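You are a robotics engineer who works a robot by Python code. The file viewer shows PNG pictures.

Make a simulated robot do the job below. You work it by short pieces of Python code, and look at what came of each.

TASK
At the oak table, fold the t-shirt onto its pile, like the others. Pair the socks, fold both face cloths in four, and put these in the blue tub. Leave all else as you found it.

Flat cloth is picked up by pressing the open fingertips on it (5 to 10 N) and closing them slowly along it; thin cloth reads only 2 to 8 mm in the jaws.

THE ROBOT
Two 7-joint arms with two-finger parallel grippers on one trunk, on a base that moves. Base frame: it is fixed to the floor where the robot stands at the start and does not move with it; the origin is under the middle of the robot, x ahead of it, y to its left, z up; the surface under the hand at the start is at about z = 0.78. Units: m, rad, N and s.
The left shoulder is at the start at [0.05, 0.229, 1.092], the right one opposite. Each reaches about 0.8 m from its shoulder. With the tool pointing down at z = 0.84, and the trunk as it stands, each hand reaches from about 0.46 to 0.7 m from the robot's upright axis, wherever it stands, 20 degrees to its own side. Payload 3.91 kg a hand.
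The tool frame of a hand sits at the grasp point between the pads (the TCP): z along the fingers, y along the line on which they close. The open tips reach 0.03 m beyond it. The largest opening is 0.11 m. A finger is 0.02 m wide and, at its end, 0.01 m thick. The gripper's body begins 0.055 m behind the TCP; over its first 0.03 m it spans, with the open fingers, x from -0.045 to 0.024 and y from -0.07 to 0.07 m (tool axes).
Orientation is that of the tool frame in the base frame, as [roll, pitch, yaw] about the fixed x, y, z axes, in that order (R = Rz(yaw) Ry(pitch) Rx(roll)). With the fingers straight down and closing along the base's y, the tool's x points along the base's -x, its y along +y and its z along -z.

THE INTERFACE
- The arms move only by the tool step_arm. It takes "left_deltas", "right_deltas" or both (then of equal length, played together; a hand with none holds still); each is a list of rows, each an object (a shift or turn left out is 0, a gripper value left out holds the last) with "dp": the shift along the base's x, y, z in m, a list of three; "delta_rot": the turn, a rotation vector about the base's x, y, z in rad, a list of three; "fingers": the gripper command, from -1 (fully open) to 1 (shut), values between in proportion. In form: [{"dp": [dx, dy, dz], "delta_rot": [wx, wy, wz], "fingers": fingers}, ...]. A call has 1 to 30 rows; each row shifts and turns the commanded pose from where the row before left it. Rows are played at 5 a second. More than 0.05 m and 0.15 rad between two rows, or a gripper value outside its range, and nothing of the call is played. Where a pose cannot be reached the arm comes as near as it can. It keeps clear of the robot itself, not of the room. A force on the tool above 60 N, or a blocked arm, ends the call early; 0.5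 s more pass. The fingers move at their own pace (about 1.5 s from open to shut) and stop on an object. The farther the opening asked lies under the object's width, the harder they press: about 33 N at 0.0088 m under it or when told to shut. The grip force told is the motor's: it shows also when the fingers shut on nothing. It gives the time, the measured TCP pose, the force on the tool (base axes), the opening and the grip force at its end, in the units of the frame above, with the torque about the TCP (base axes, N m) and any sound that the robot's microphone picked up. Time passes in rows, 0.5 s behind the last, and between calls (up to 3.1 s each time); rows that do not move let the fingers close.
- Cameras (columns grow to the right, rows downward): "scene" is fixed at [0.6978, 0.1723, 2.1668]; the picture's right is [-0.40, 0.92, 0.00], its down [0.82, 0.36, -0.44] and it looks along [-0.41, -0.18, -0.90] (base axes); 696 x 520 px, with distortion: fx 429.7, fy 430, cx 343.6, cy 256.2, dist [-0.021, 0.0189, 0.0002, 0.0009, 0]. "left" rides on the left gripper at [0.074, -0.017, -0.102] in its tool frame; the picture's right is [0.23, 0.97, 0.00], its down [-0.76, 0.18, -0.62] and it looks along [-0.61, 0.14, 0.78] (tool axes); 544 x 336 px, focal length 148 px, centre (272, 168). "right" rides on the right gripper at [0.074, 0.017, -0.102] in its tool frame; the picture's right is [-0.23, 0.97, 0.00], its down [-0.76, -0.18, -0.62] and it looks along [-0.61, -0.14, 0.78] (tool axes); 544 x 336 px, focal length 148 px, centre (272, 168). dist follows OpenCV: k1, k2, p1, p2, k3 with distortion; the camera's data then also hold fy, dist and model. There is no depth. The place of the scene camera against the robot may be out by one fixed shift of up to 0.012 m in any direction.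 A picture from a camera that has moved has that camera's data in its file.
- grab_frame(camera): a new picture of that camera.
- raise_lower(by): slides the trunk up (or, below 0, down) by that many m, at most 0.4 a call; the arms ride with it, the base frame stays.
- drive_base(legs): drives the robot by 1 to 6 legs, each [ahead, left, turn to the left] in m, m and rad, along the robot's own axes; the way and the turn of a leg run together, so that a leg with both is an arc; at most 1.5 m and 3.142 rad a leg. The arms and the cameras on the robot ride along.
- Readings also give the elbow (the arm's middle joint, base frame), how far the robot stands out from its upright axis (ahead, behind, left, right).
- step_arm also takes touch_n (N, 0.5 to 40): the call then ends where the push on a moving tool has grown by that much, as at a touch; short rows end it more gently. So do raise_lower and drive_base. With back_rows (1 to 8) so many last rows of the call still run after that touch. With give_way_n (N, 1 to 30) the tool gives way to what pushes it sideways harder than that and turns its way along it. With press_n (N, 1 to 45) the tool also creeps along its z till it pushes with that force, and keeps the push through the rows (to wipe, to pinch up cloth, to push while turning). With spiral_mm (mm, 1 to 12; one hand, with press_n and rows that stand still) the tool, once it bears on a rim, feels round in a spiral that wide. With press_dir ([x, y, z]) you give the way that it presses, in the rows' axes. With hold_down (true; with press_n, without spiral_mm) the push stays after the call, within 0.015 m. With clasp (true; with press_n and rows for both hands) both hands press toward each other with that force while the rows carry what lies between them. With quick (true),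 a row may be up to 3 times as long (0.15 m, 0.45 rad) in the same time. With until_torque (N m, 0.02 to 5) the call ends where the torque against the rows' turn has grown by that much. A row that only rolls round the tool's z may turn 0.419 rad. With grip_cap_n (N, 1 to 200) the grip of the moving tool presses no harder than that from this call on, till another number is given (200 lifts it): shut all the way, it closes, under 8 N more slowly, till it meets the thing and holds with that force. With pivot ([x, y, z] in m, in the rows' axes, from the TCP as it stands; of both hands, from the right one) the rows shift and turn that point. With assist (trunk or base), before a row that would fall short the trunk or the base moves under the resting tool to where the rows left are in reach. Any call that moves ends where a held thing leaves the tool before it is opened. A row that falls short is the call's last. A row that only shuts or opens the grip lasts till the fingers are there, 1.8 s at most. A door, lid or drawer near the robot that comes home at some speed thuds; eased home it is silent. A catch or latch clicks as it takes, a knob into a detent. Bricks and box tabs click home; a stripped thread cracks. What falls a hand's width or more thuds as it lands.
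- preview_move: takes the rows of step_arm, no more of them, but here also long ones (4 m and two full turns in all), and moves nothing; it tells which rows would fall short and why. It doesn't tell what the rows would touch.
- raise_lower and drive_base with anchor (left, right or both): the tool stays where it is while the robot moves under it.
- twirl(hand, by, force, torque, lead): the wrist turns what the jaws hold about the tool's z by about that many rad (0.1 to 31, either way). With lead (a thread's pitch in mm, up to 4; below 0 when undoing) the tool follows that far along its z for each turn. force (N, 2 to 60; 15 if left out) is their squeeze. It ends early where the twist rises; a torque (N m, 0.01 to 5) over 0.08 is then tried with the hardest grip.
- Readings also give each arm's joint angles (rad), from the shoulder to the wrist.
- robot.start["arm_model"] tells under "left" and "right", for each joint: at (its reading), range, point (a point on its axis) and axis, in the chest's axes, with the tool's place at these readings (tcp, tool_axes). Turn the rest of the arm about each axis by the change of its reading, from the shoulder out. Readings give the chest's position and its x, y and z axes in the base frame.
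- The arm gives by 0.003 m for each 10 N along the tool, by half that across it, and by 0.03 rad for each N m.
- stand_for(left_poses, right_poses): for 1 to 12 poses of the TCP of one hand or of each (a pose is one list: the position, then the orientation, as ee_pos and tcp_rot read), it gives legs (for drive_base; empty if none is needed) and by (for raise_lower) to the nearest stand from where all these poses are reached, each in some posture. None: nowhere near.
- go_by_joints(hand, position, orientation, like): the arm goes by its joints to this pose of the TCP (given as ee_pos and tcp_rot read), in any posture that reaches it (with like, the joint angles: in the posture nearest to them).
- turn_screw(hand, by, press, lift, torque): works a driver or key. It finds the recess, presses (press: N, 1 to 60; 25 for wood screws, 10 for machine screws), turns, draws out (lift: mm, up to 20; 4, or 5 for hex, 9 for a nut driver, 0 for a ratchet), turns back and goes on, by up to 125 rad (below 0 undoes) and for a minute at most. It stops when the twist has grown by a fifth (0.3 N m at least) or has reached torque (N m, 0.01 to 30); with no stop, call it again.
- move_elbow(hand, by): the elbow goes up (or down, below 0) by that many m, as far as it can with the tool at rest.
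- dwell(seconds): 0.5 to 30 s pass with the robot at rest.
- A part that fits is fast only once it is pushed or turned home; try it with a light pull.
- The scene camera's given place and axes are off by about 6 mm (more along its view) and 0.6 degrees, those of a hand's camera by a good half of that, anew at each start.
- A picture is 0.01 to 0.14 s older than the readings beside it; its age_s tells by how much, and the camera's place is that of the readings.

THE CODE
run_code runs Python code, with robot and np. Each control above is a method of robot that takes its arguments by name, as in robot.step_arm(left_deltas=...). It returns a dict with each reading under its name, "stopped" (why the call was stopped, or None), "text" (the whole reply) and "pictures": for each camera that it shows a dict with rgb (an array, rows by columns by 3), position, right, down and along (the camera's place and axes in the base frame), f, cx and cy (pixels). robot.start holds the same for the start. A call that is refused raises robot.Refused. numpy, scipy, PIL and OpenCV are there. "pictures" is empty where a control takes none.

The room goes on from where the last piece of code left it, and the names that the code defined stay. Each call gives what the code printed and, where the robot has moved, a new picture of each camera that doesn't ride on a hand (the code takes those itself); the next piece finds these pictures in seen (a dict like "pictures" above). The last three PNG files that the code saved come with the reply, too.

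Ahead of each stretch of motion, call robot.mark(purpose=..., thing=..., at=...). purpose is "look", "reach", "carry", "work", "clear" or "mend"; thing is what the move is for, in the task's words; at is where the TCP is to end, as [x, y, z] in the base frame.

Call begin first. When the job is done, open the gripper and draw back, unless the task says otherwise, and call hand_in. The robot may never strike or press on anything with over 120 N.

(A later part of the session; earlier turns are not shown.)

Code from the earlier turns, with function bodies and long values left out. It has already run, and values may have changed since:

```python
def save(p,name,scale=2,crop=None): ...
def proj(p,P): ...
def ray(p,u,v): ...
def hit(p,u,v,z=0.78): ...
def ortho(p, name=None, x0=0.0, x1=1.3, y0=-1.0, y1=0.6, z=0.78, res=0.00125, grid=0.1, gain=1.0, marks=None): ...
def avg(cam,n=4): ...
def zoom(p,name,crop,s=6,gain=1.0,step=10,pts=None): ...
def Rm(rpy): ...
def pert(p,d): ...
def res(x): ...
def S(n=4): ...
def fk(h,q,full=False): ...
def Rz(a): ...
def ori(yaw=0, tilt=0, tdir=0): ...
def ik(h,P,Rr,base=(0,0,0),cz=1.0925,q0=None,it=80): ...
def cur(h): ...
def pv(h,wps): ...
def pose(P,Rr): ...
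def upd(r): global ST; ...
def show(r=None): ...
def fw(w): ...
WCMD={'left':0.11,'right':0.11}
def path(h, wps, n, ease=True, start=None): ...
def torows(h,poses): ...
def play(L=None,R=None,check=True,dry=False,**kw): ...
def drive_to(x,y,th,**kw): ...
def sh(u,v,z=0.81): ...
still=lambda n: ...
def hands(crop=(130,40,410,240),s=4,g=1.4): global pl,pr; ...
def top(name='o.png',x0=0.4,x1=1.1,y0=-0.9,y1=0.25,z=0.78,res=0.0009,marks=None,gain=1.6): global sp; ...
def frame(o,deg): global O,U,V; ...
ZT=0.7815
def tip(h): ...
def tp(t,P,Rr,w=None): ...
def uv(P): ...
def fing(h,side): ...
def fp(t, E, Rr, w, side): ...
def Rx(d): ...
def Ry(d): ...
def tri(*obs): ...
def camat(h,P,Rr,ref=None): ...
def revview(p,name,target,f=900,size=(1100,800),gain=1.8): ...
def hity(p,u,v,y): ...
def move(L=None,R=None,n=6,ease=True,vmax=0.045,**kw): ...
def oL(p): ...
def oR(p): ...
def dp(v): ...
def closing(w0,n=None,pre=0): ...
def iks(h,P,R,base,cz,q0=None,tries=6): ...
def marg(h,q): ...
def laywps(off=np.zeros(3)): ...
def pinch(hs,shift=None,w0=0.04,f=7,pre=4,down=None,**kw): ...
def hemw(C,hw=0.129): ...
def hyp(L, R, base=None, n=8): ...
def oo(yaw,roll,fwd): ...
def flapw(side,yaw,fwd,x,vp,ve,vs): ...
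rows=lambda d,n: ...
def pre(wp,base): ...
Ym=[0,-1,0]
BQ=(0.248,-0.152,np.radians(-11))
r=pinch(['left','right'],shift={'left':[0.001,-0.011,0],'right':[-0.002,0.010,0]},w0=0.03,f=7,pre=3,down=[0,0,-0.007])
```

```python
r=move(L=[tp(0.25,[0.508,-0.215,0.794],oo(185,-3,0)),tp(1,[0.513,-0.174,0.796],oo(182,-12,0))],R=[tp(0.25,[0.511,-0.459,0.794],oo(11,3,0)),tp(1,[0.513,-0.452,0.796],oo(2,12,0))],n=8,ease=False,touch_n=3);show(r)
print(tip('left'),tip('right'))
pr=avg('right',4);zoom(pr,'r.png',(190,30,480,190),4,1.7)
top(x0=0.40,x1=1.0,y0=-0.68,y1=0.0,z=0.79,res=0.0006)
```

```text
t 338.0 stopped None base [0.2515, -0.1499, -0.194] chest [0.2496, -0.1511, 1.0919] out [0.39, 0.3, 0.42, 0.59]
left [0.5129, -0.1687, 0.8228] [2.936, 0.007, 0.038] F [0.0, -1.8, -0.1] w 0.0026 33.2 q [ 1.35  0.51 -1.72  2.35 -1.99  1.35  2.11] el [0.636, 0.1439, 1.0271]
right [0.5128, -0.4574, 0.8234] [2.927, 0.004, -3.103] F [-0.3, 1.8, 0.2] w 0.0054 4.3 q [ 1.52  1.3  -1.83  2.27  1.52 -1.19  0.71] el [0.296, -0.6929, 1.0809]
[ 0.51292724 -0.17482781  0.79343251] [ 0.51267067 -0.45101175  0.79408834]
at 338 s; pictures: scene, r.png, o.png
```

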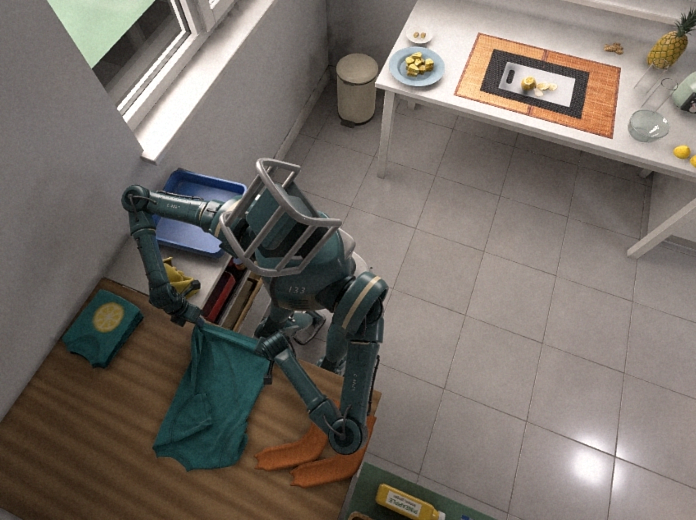

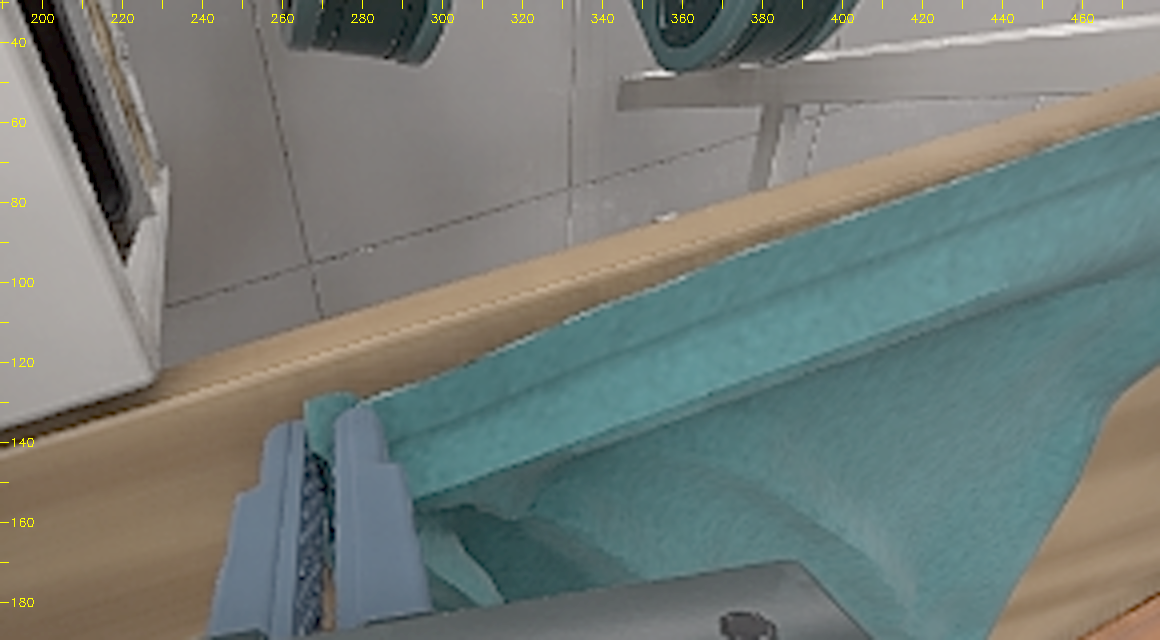

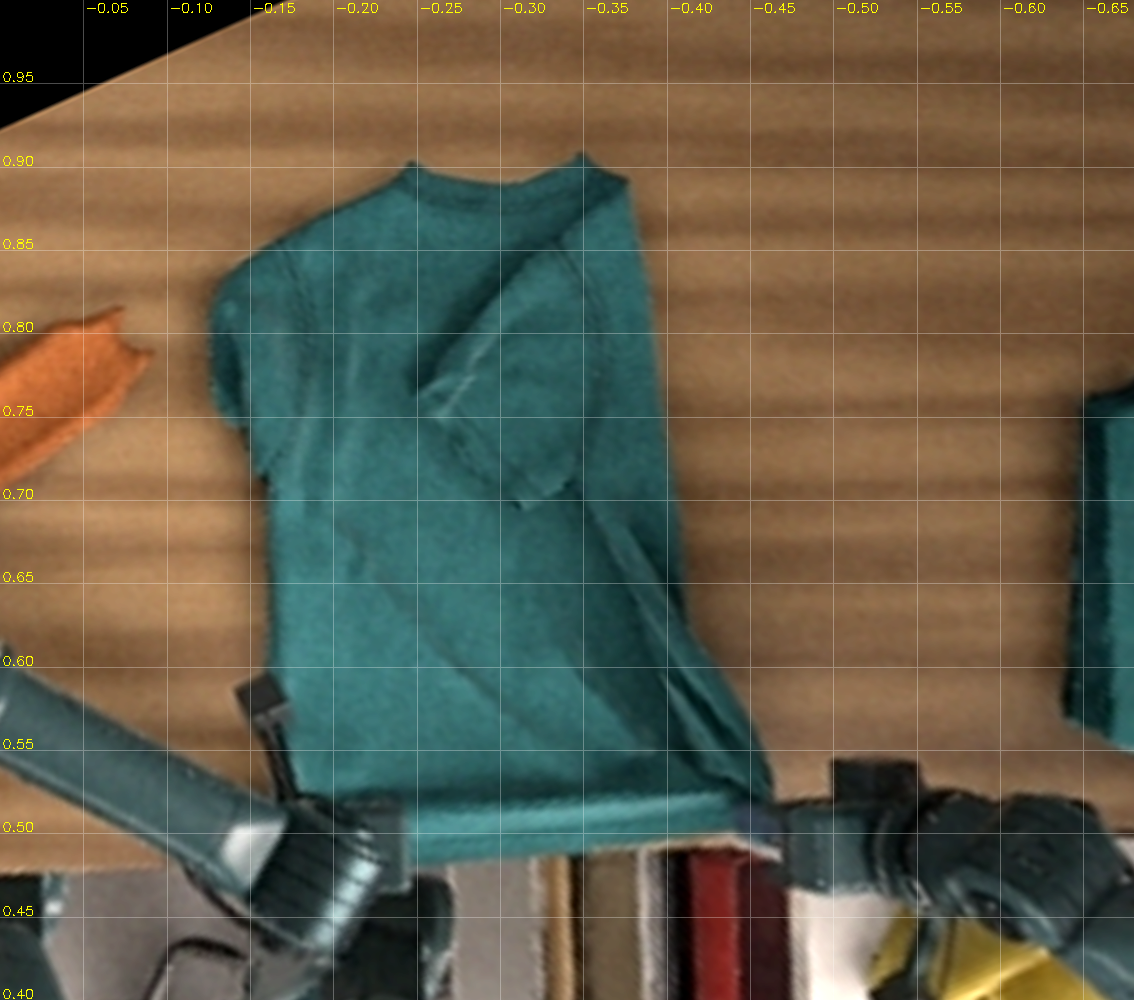

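```python
robot.mark(purpose='work',thing='t-shirt',at=[0.51,-0.33,0.822])
Lw=[tp(0.25,[0.513,-0.178,0.786],oo(182,-14,0)),tp(1,[0.513,-0.178,0.7855],oo(182,-16,0))]
Rw=[tp(0.25,[0.512,-0.433,ZT+0.036],oo(2,0,0)),tp(0.5,[0.511,-0.399,ZT+0.049],oo(2,-12,0)),tp(0.75,[0.510,-0.367,ZT+0.038],oo(2,-23,0)),tp(1,[0.509,-0.347,ZT+0.017],oo(2,-31,0))]
r=move(L=Lw,R=Rw,n=12);show(r)
pr=avg('right',4);zoom(pr,'l.png',(190,70,400,190),5,1.7)
pR,rR=cur('right')
r=move(R=[(0.6,pR+[0,0.008,0.008],None,0.032),tp(1,[0.515,-0.335,0.835],oo(2,-20,0),0.04)],n=7,ease=False);show(r)
pr=avg('right',4);zoom(pr,'r.png',(190,70,400,190),5,1.7)
top(x0=0.40,x1=1.0,y0=-0.68,y1=0.0,z=0.79,res=0.0006)
```

```text
t 340.9 stopped None base [0.2515, -0.1499, -0.194] chest [0.2497, -0.151, 1.0928] out [0.41, 0.3, 0.44, 0.36]
left [0.5125, -0.1684, 0.8146] [2.861, 0.007, 0.033] F [-0.3, 0.2, -0.3] w 0.0026 33.3 q [ 1.31  0.57 -1.74  2.38 -2.08  1.28  2.09] el [0.6282, 0.1609, 1.018]
right [0.5093, -0.3322, 0.8241] [-2.599, -0.015, -3.112] F [0.2, 0.2, 0.8] w 0.0053 3.7 q [ 1.62  0.28 -2.01  2.19  1.45 -1.73  1.7 ] el [0.539, -0.511, 1.1009]
t 342.8 stopped None base [0.2515, -0.1499, -0.194] chest [0.2498, -0.1507, 1.0928] out [0.39, 0.3, 0.44, 0.4]
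left [0.5127, -0.1684, 0.8148] [2.859, 0.007, 0.033] F [-0.4, 0.3, -0.3] w 0.0026 33.1 q [ 1.31  0.57 -1.74  2.38 -2.08  1.28  2.09] el [0.6282, 0.1609, 1.018]
right [0.515, -0.3245, 0.8631] [-2.787, -0.016, -3.109] F [0.1, -0.2, 0.3] w 0.0399 0.0 q [ 1.68  0.42 -1.87  2.27  1.52 -1.66  1.61] el [0.517, -0.549, 1.12]
at 343 s; pictures: scene, l.png, r.png, o.png
```

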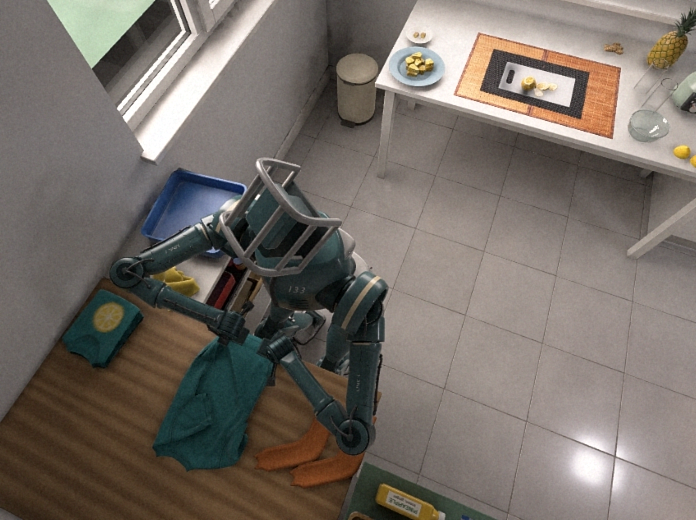

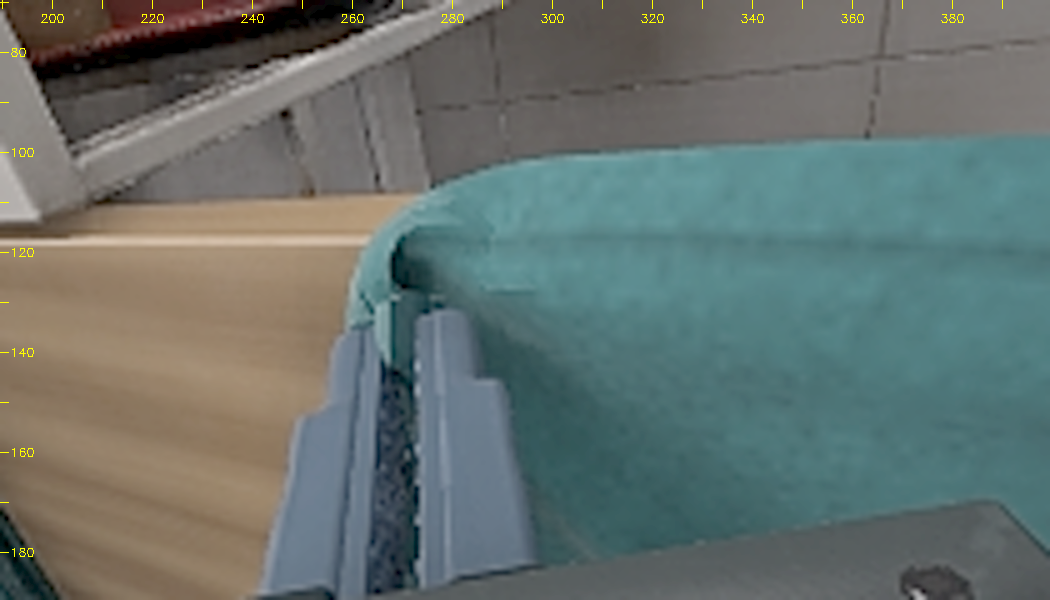

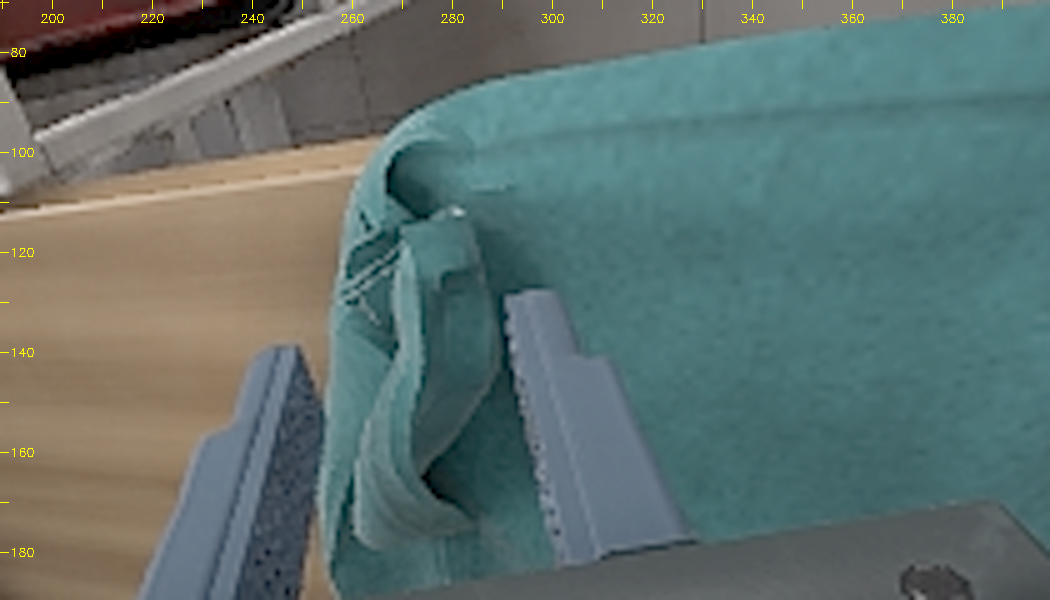

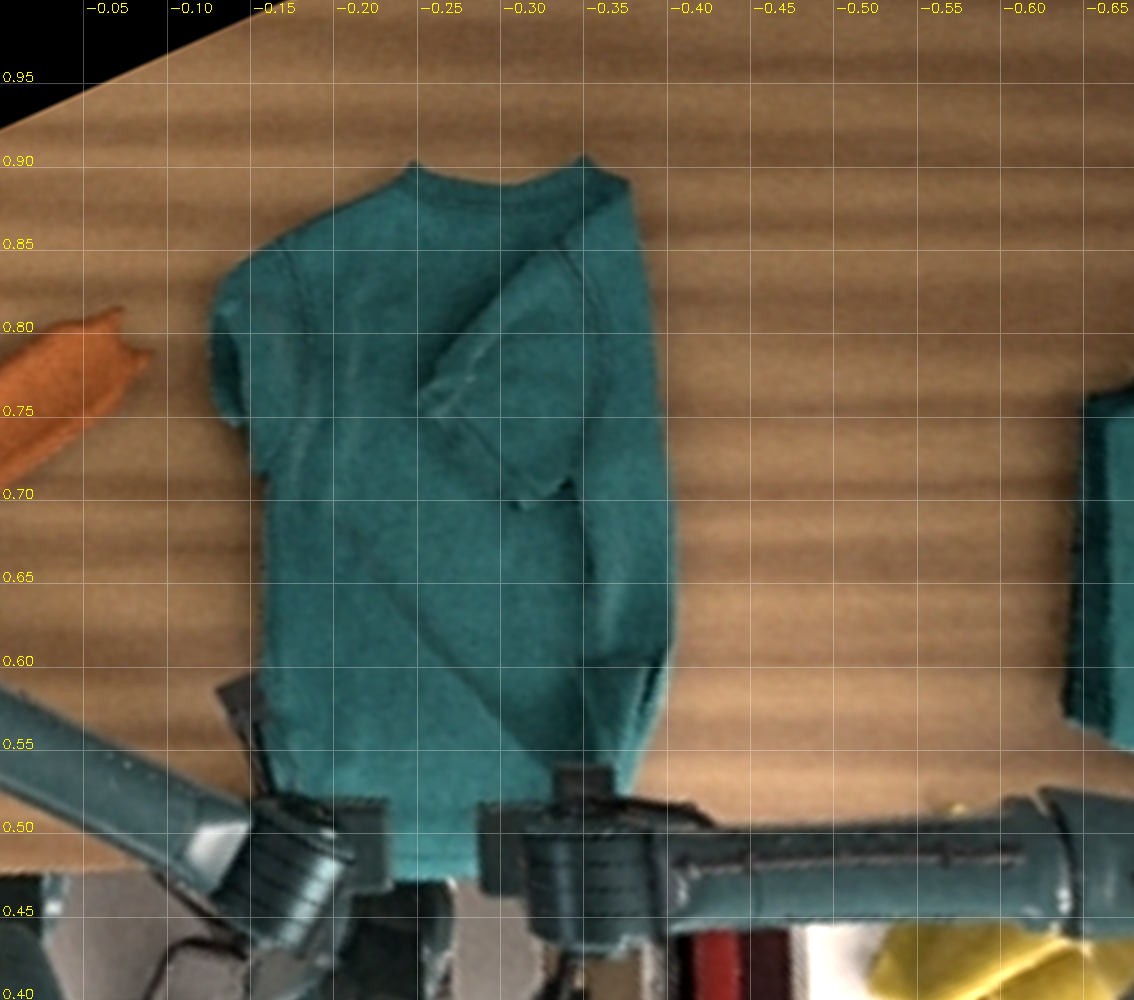

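```python
pr=avg('right',10);print(pr['position'])
ortho(pr,'l.png',x0=0.44,x1=0.68,y0=-0.46,y1=-0.14,z=0.79,res=0.00028,gain=1.9,grid=0.02)
zoom(pr,'r.png',(235,80,325,195),10,1.9)
pl=avg('left',6)
ortho(pl,'o.png',x0=0.44,x1=0.72,y0=-0.46,y1=-0.12,z=0.79,res=0.0003,gain=1.9,grid=0.02)
```

```text
[ 0.4409 -0.2762  0.9542]
at 343 s; pictures: l.png, r.png, o.png
```

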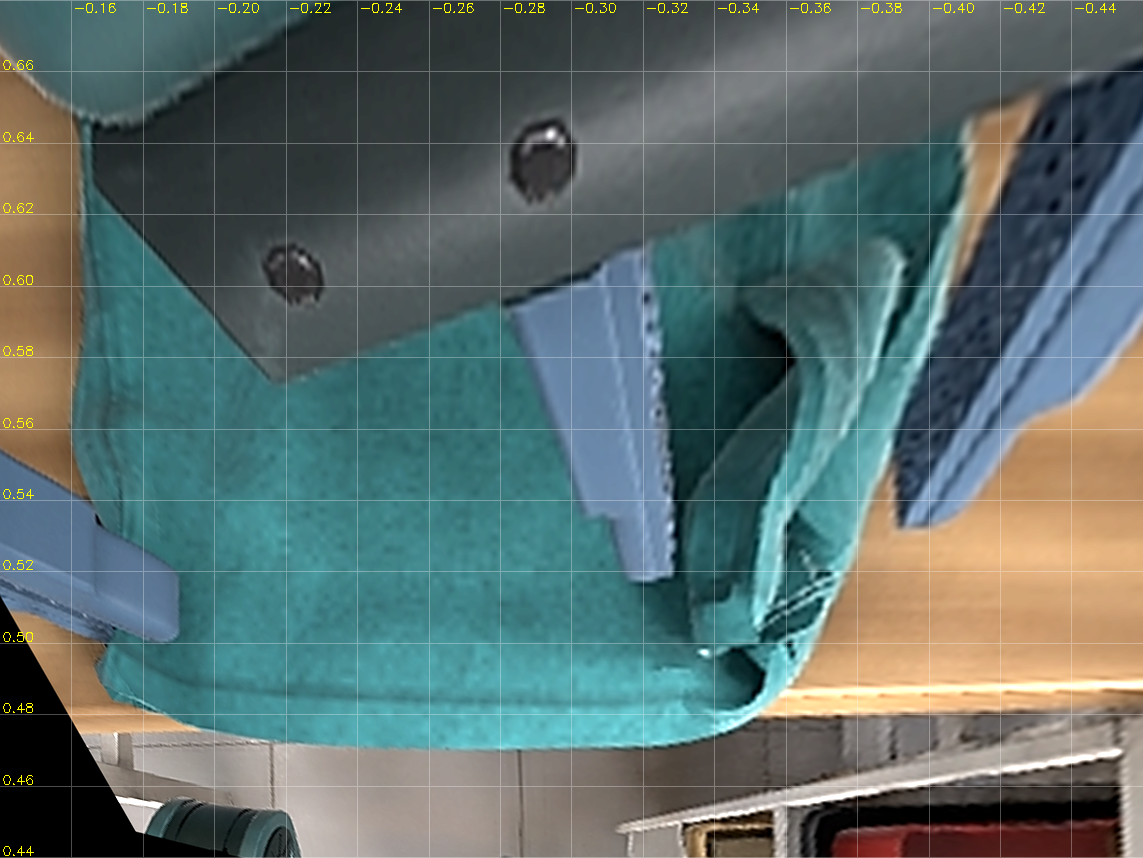

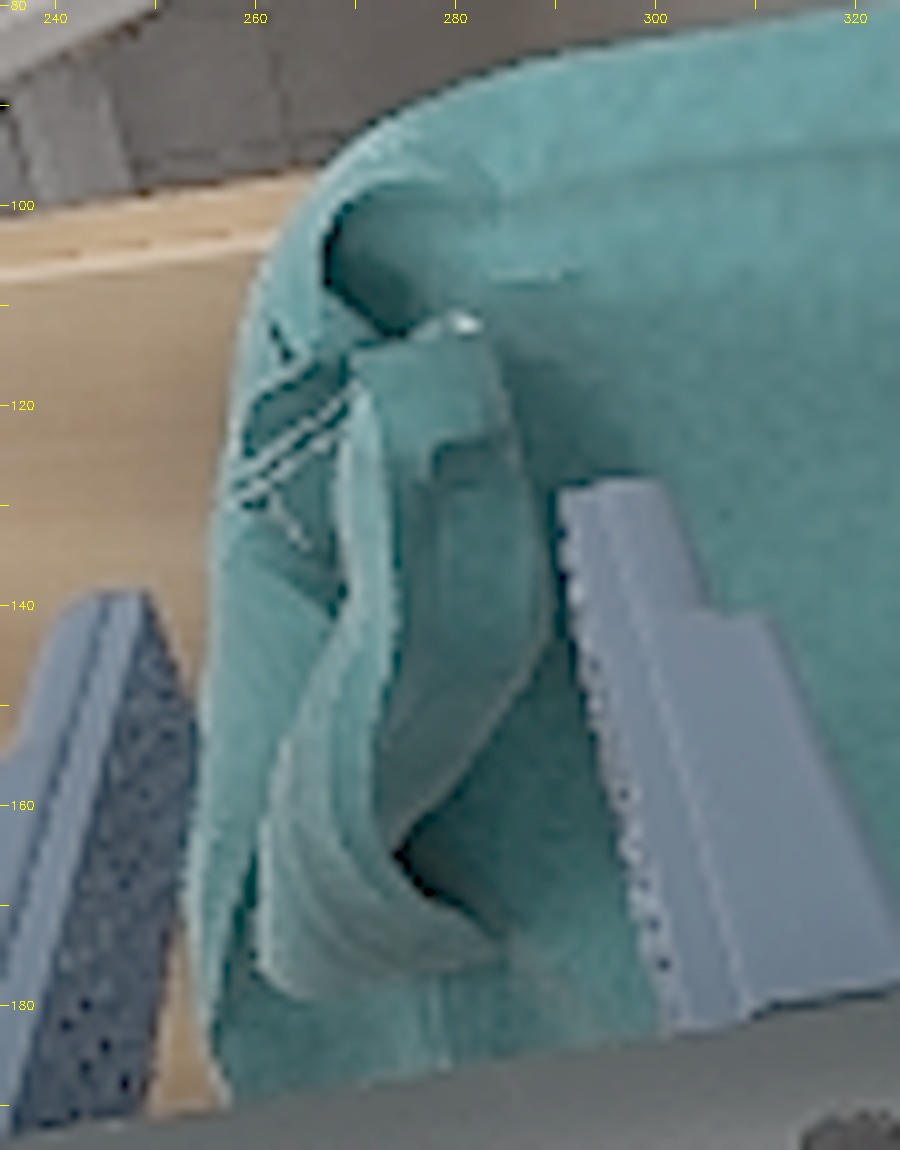

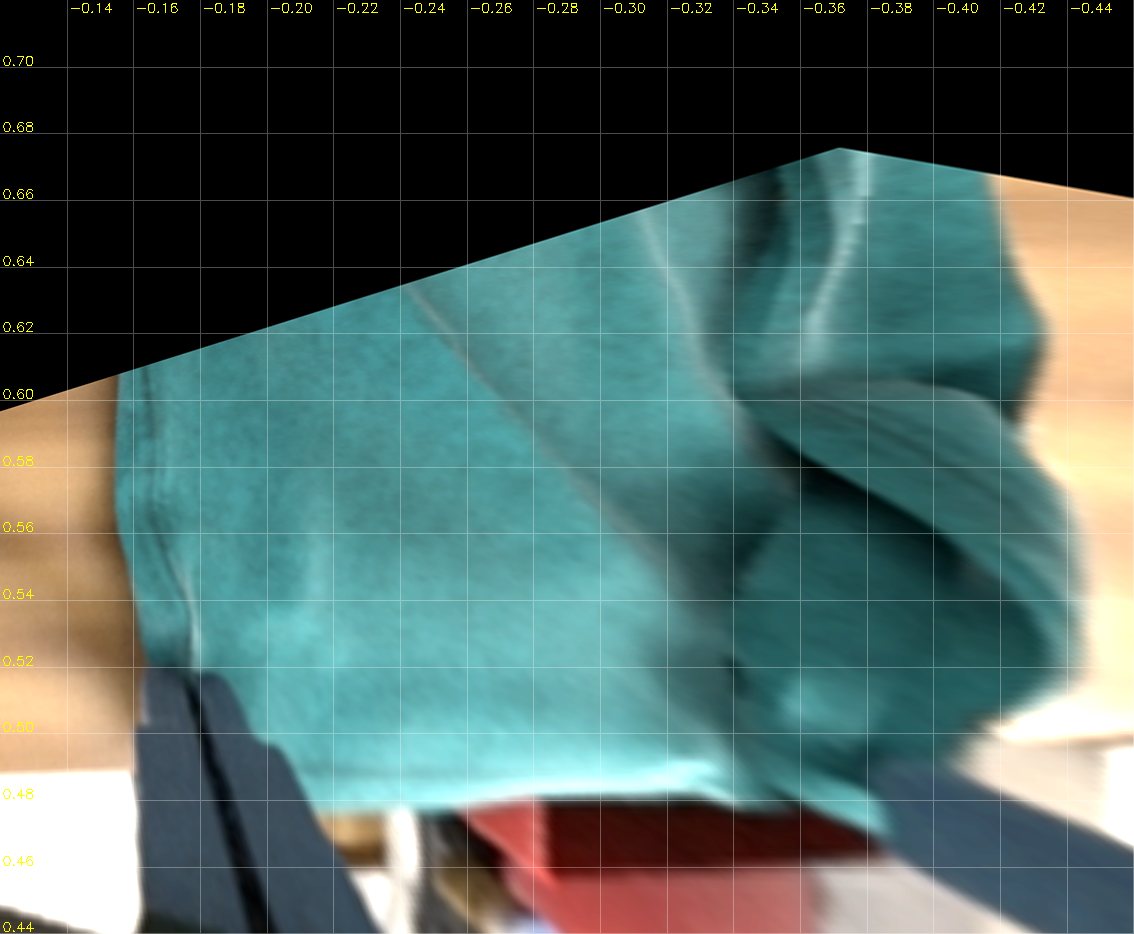

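```python
robot.mark(purpose='mend',thing='t-shirt',at=[0.505,-0.33,0.825])
r=move(R=[tp(1,[0.522,-0.343,0.812],oo(2,-20,0),0.04)],n=3)
r=upd(robot.step_arm(right_deltas=closing(0.04,n=4)));WCMD['right']=0;show(r)
pr=avg('right',3);zoom(pr,'l.png',(215,80,345,195),7,1.9)
r=move(R=[tp(0.6,[0.503,-0.362,0.816],oo(2,-24,0)),tp(1,[0.497,-0.360,0.806],oo(2,-32,0))],n=6);show(r)
pr=avg('right',3);zoom(pr,'r.png',(215,80,345,195),7,1.9)
pl=avg('left',4);rv=revview(pl,'o.png',[0.56,-0.37,0.80],f=1100,size=(1100,600))
```

```text
t 346.0 stopped None base [0.2515, -0.1499, -0.194] chest [0.2497, -0.1508, 1.0928] out [0.39, 0.3, 0.44, 0.41]
left [0.5126, -0.1685, 0.8149] [2.859, 0.007, 0.033] F [-0.4, 0.3, -0.2] w 0.0026 33.2 q [ 1.31  0.57 -1.74  2.38 -2.08  1.28  2.09] el [0.6282, 0.1609, 1.018]
right [0.5222, -0.3327, 0.8404] [-2.798, -0.009, -3.108] F [0.1, 0.0, 0.8] w 0.0024 33.2 q [ 1.64  0.45 -1.92  2.24  1.44 -1.63  1.58] el [0.514, -0.556, 1.1069]
t 347.5 stopped None base [0.2515, -0.1499, -0.194] chest [0.2498, -0.1507, 1.0928] out [0.41, 0.3, 0.44, 0.38]
left [0.5126, -0.1685, 0.8149] [2.859, 0.007, 0.033] F [-0.3, 0.3, -0.3] w 0.0026 32.9 q [ 1.31  0.57 -1.74  2.38 -2.08  1.28  2.09] el [0.6282, 0.1609, 1.018]
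right [0.4968, -0.3446, 0.8315] [-2.581, -0.012, -3.11] F [0.2, -0.1, 0.9] w 0.0024 33.0 q [ 1.62  0.32 -2.    2.26  1.44 -1.77  1.73] el [0.5339, -0.522, 1.0991]
at 348 s; pictures: scene, l.png, r.png, o.png
```

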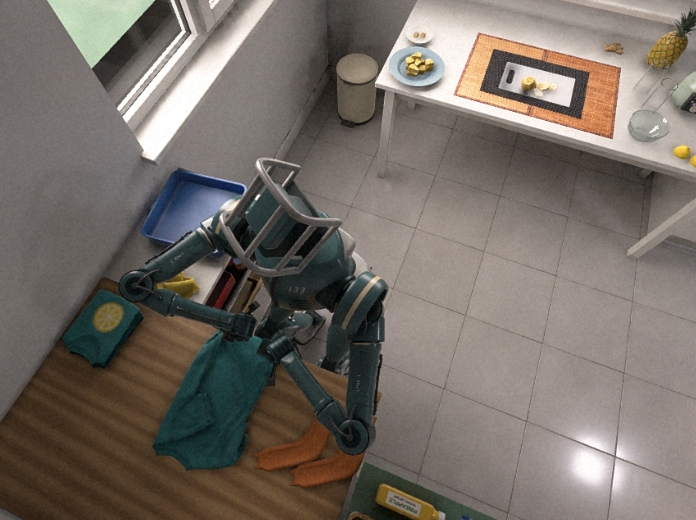

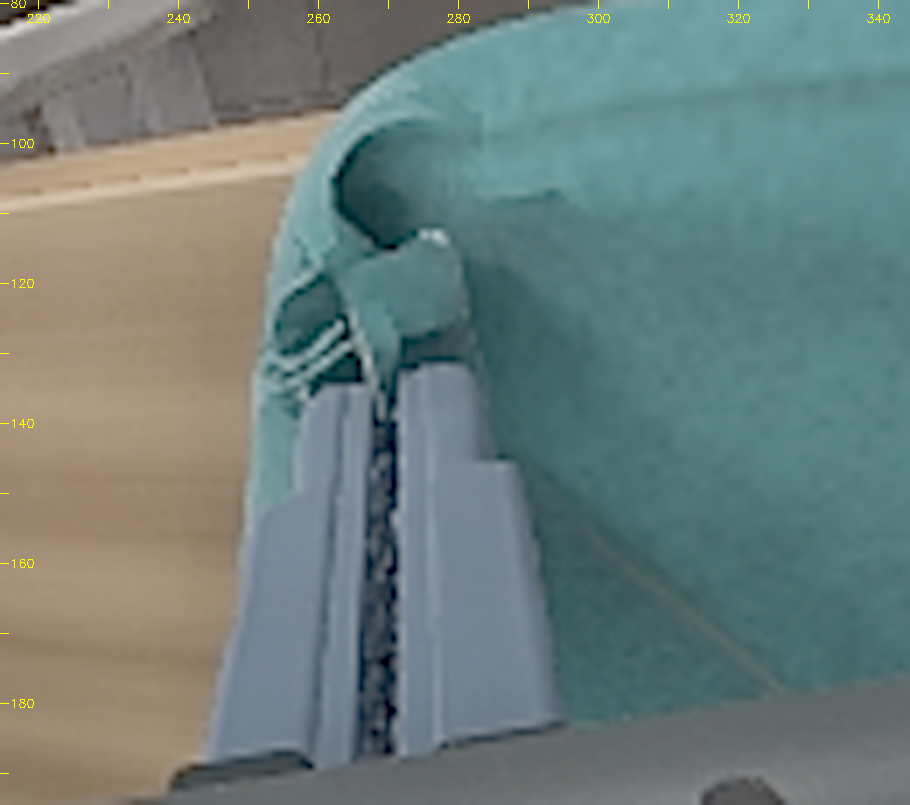

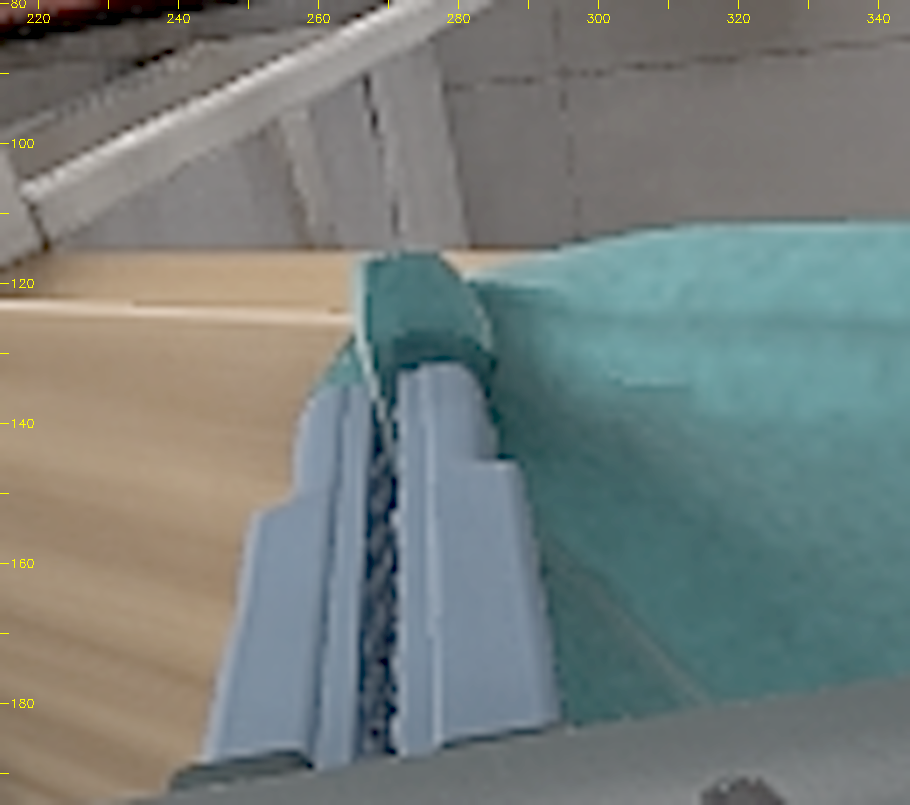

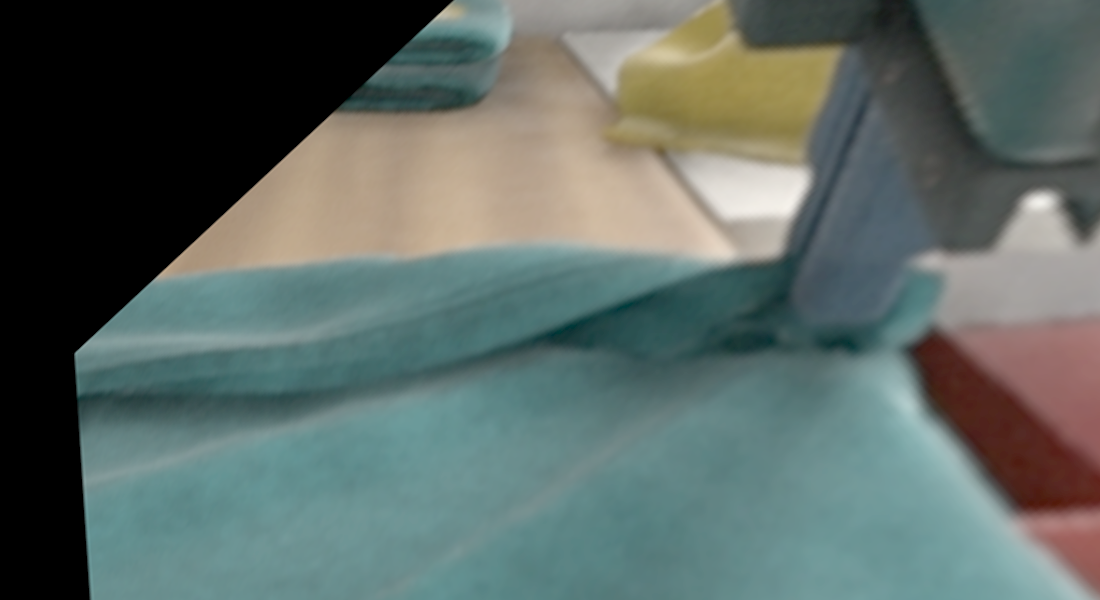

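```python
r=move(R=[tp(0.5,[0.498,-0.342,0.806],oo(2,-30,0),0),tp(0.62,[0.498,-0.336,0.800],oo(2,-29,0),0),tp(1,[0.498,-0.333,0.805],oo(2,-24,0),0.026)],n=8,ease=False)
w=0.026
r=move(R=[fp(0.45,[0.505,-0.335,0.799],oo(2,0,0),w,Ym),fp(0.75,[0.508,-0.318,0.800],oo(2,8,0),w,Ym),fp(1,[0.52,-0.318,0.835],oo(2,6,0),w,Ym)],n=8,ease=False)
pr=avg('right',3);zoom(pr,'l.png',(190,80,370,195),6,1.9)
robot.mark(purpose='reach',thing='t-shirt',at=[0.78,-0.15,0.86])
r=move(R=[tp(0.45,[0.68,-0.335,0.865],oo(2,0,12),0.044),tp(1,[0.785,-0.152,0.845],oo(3,0,18),0.044)],n=11);show(r)
pr=avg('right',4)
ortho(pr,'r.png',x0=0.60,x1=0.92,y0=-0.42,y1=-0.08,z=0.795,res=0.0003,gain=1.9,grid=0.02)
top(x0=0.40,x1=1.0,y0=-0.68,y1=0.0,z=0.79,res=0.0006)
```

```text
t 354.7 stopped None base [0.2515, -0.15, -0.194] chest [0.2495, -0.1508, 1.0907] out [0.54, 0.3, 0.44, 0.3]
left [0.5126, -0.1686, 0.8146] [2.859, 0.007, 0.033] F [-0.3, 0.5, 0.0] w 0.0024 33.2 q [ 1.31  0.57 -1.73  2.38 -2.08  1.28  2.09] el [0.6291, 0.1609, 1.0168]
right [0.7761, -0.1515, 0.8728] [-3.117, 0.313, -3.086] F [0.1, -0.1, 0.5] w 0.0442 0.1 q [ 1.59 -0.06 -1.73  1.24  1.35 -1.3   1.11] el [0.5652, -0.4061, 1.0949]
at 355 s; pictures: scene, l.png, r.png, o.png
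```

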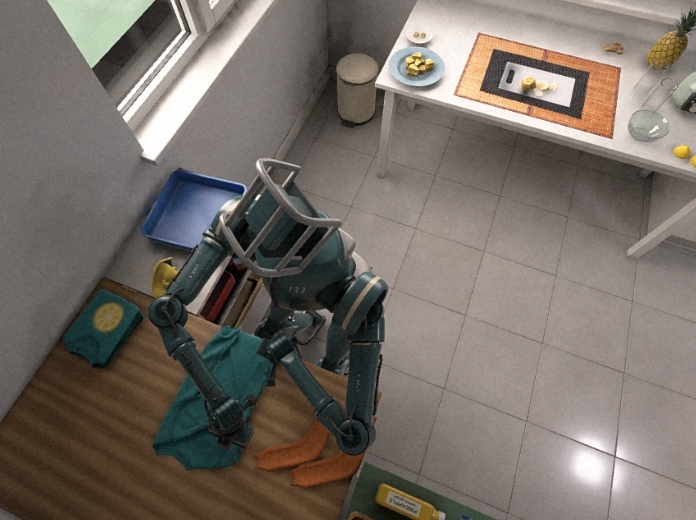

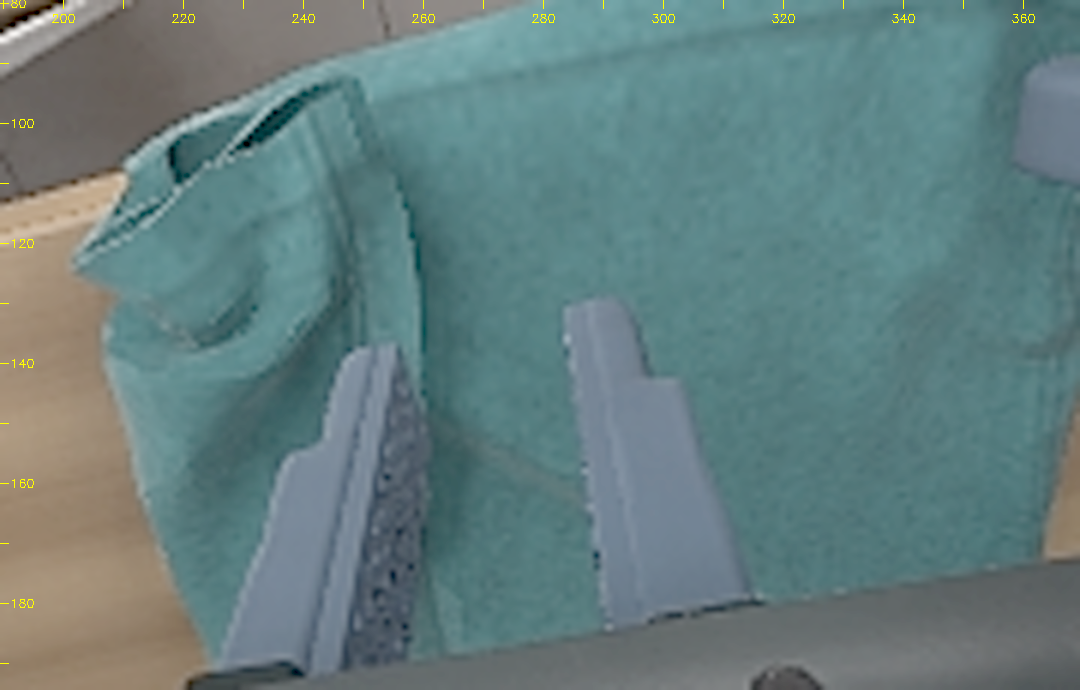

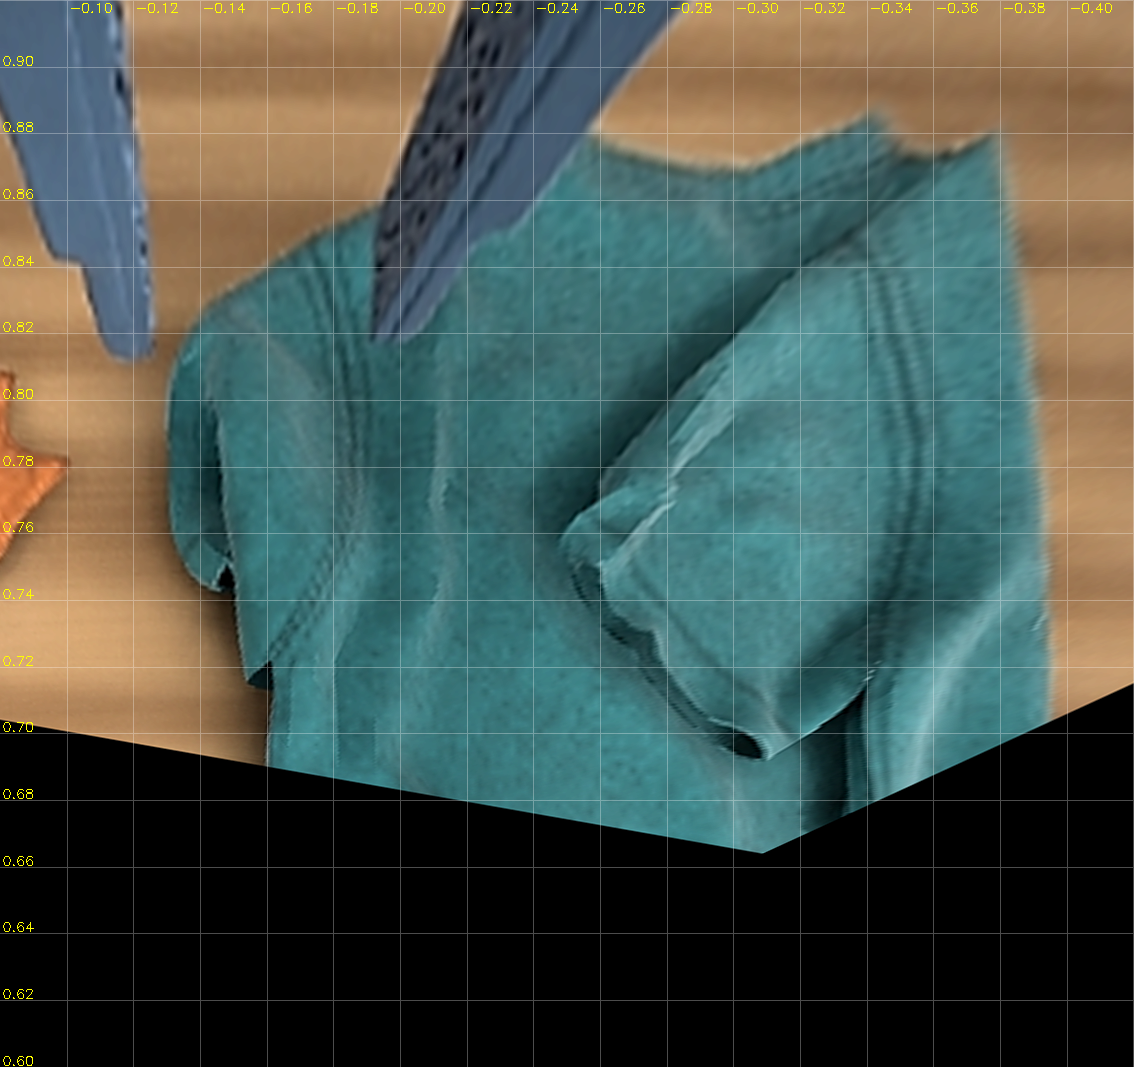

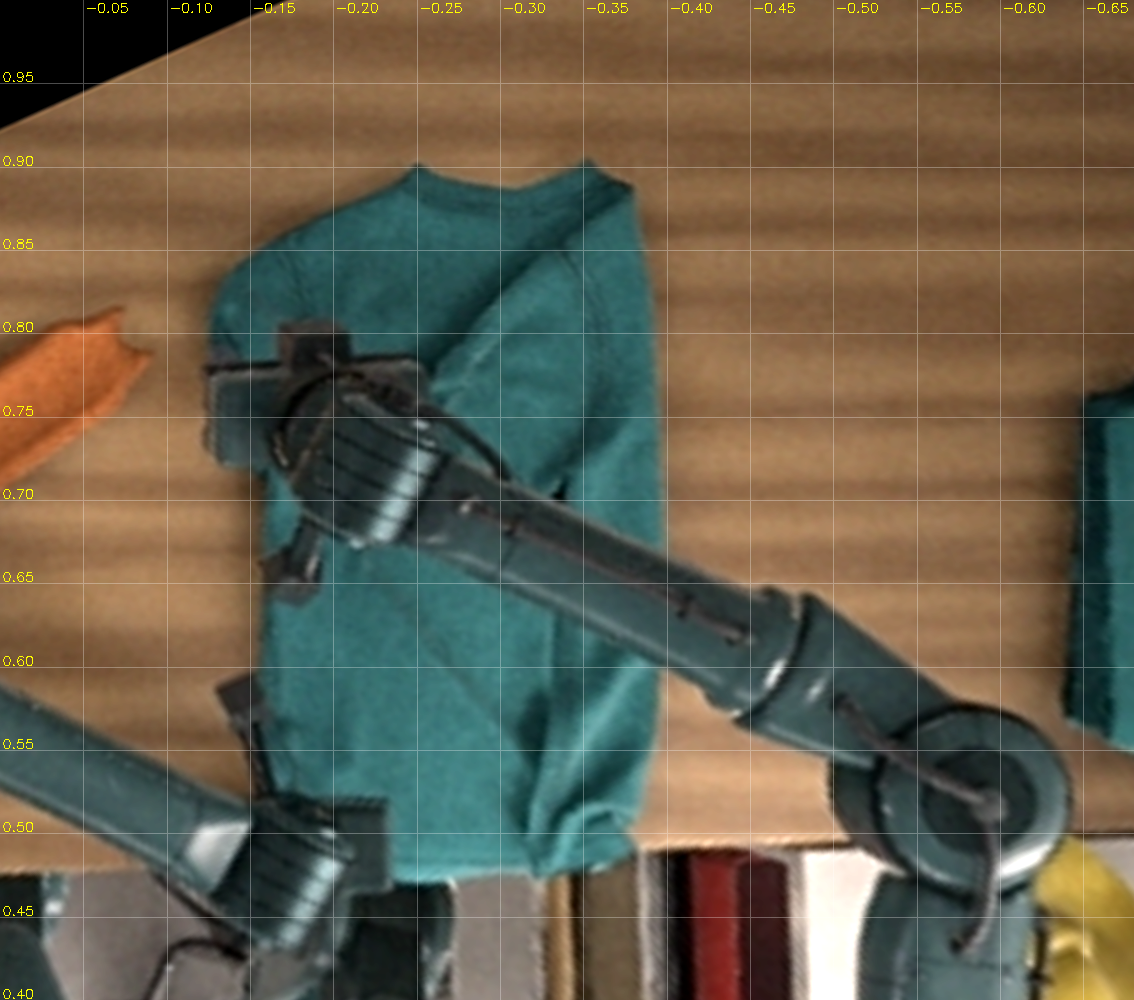

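```python
r=move(R=[tp(1,[0.792,-0.149,0.803],oo(3,0,19))],n=4)
r=pinch(['right'],shift=[0,-0.019,0],w0=0.044,f=7,pre=3,down=[0,0,-0.012],press_dir=[0,0,-1]);show(r);print(tip('right'))
pr=avg('right',2);zoom(pr,'l.png',(170,60,400,195),5,1.8)
robot.mark(purpose='work',thing='t-shirt',at=[0.785,-0.275,0.83])
Rw=[tp(0.25,[0.792,-0.180,ZT+0.034],oo(3,5,18)),tp(0.5,[0.793,-0.210,ZT+0.048],oo(2,14,16)),tp(0.75,[0.794,-0.240,ZT+0.042],oo(2,24,14)),tp(1,[0.795,-0.260,ZT+0.025],oo(2,32,12))]
Lw=[tp(0.25,[0.512,-0.186,ZT+0.023],oo(182,-4,0)),tp(0.5,[0.511,-0.210,ZT+0.033],oo(181,9,0)),tp(0.75,[0.510,-0.235,ZT+0.029],oo(181,21,0)),tp(1,[0.509,-0.253,ZT+0.017],oo(181,31,0))]
r=move(L=Lw,R=Rw,n=13);show(r)
pr=avg('right',3);zoom(pr,'r.png',(130,0,450,195),4,1.8)
top(x0=0.40,x1=1.0,y0=-0.68,y1=0.0,z=0.79,res=0.0006,marks=[[0.48,-0.218],[0.7,-0.218],[0.9,-0.218]])
```

```text
t 358.9 stopped None base [0.2515, -0.1499, -0.194] chest [0.2491, -0.1509, 1.0927] out [0.55, 0.3, 0.44, 0.3]
left [0.5123, -0.1685, 0.8147] [2.859, 0.006, 0.033] F [-0.3, 0.6, 0.0] w 0.0024 32.8 q [ 1.31  0.56 -1.74  2.38 -2.08  1.27  2.09] el [0.6289, 0.16, 1.02]
right [0.7823, -0.1664, 0.8141] [-3.126, 0.339, -3.084] F [-0.4, 1.8, 8.6] w 0.0071 8.5 q [ 1.49 -0.04 -1.8   1.22  1.26 -1.18  1.12] el [0.5632, -0.4131, 1.0641]
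[ 0.7922855  -0.16629281  0.78581081]
t 361.9 stopped None base [0.2515, -0.1499, -0.194] chest [0.2494, -0.1511, 1.092] out [0.59, 0.3, 0.3, 0.41]
left [0.5098, -0.2684, 0.8237] [-2.599, -0.007, 0.016] F [-0.3, 0.6, 0.4] w 0.0024 32.9 q [ 1.48 -0.27 -1.84  1.5  -1.42  1.82  2.  ] el [0.6091, -0.0929, 1.061]
right [0.7886, -0.2781, 0.8277] [2.578, 0.19, 3.058] F [-0.4, -0.1, 0.0] w 0.007 8.6 q [ 1.31  0.44 -1.5   1.32  1.69 -0.97  0.6 ] el [0.5071, -0.551, 1.0189]
at 366 s; pictures: scene, l.png, r.png, o.png
```

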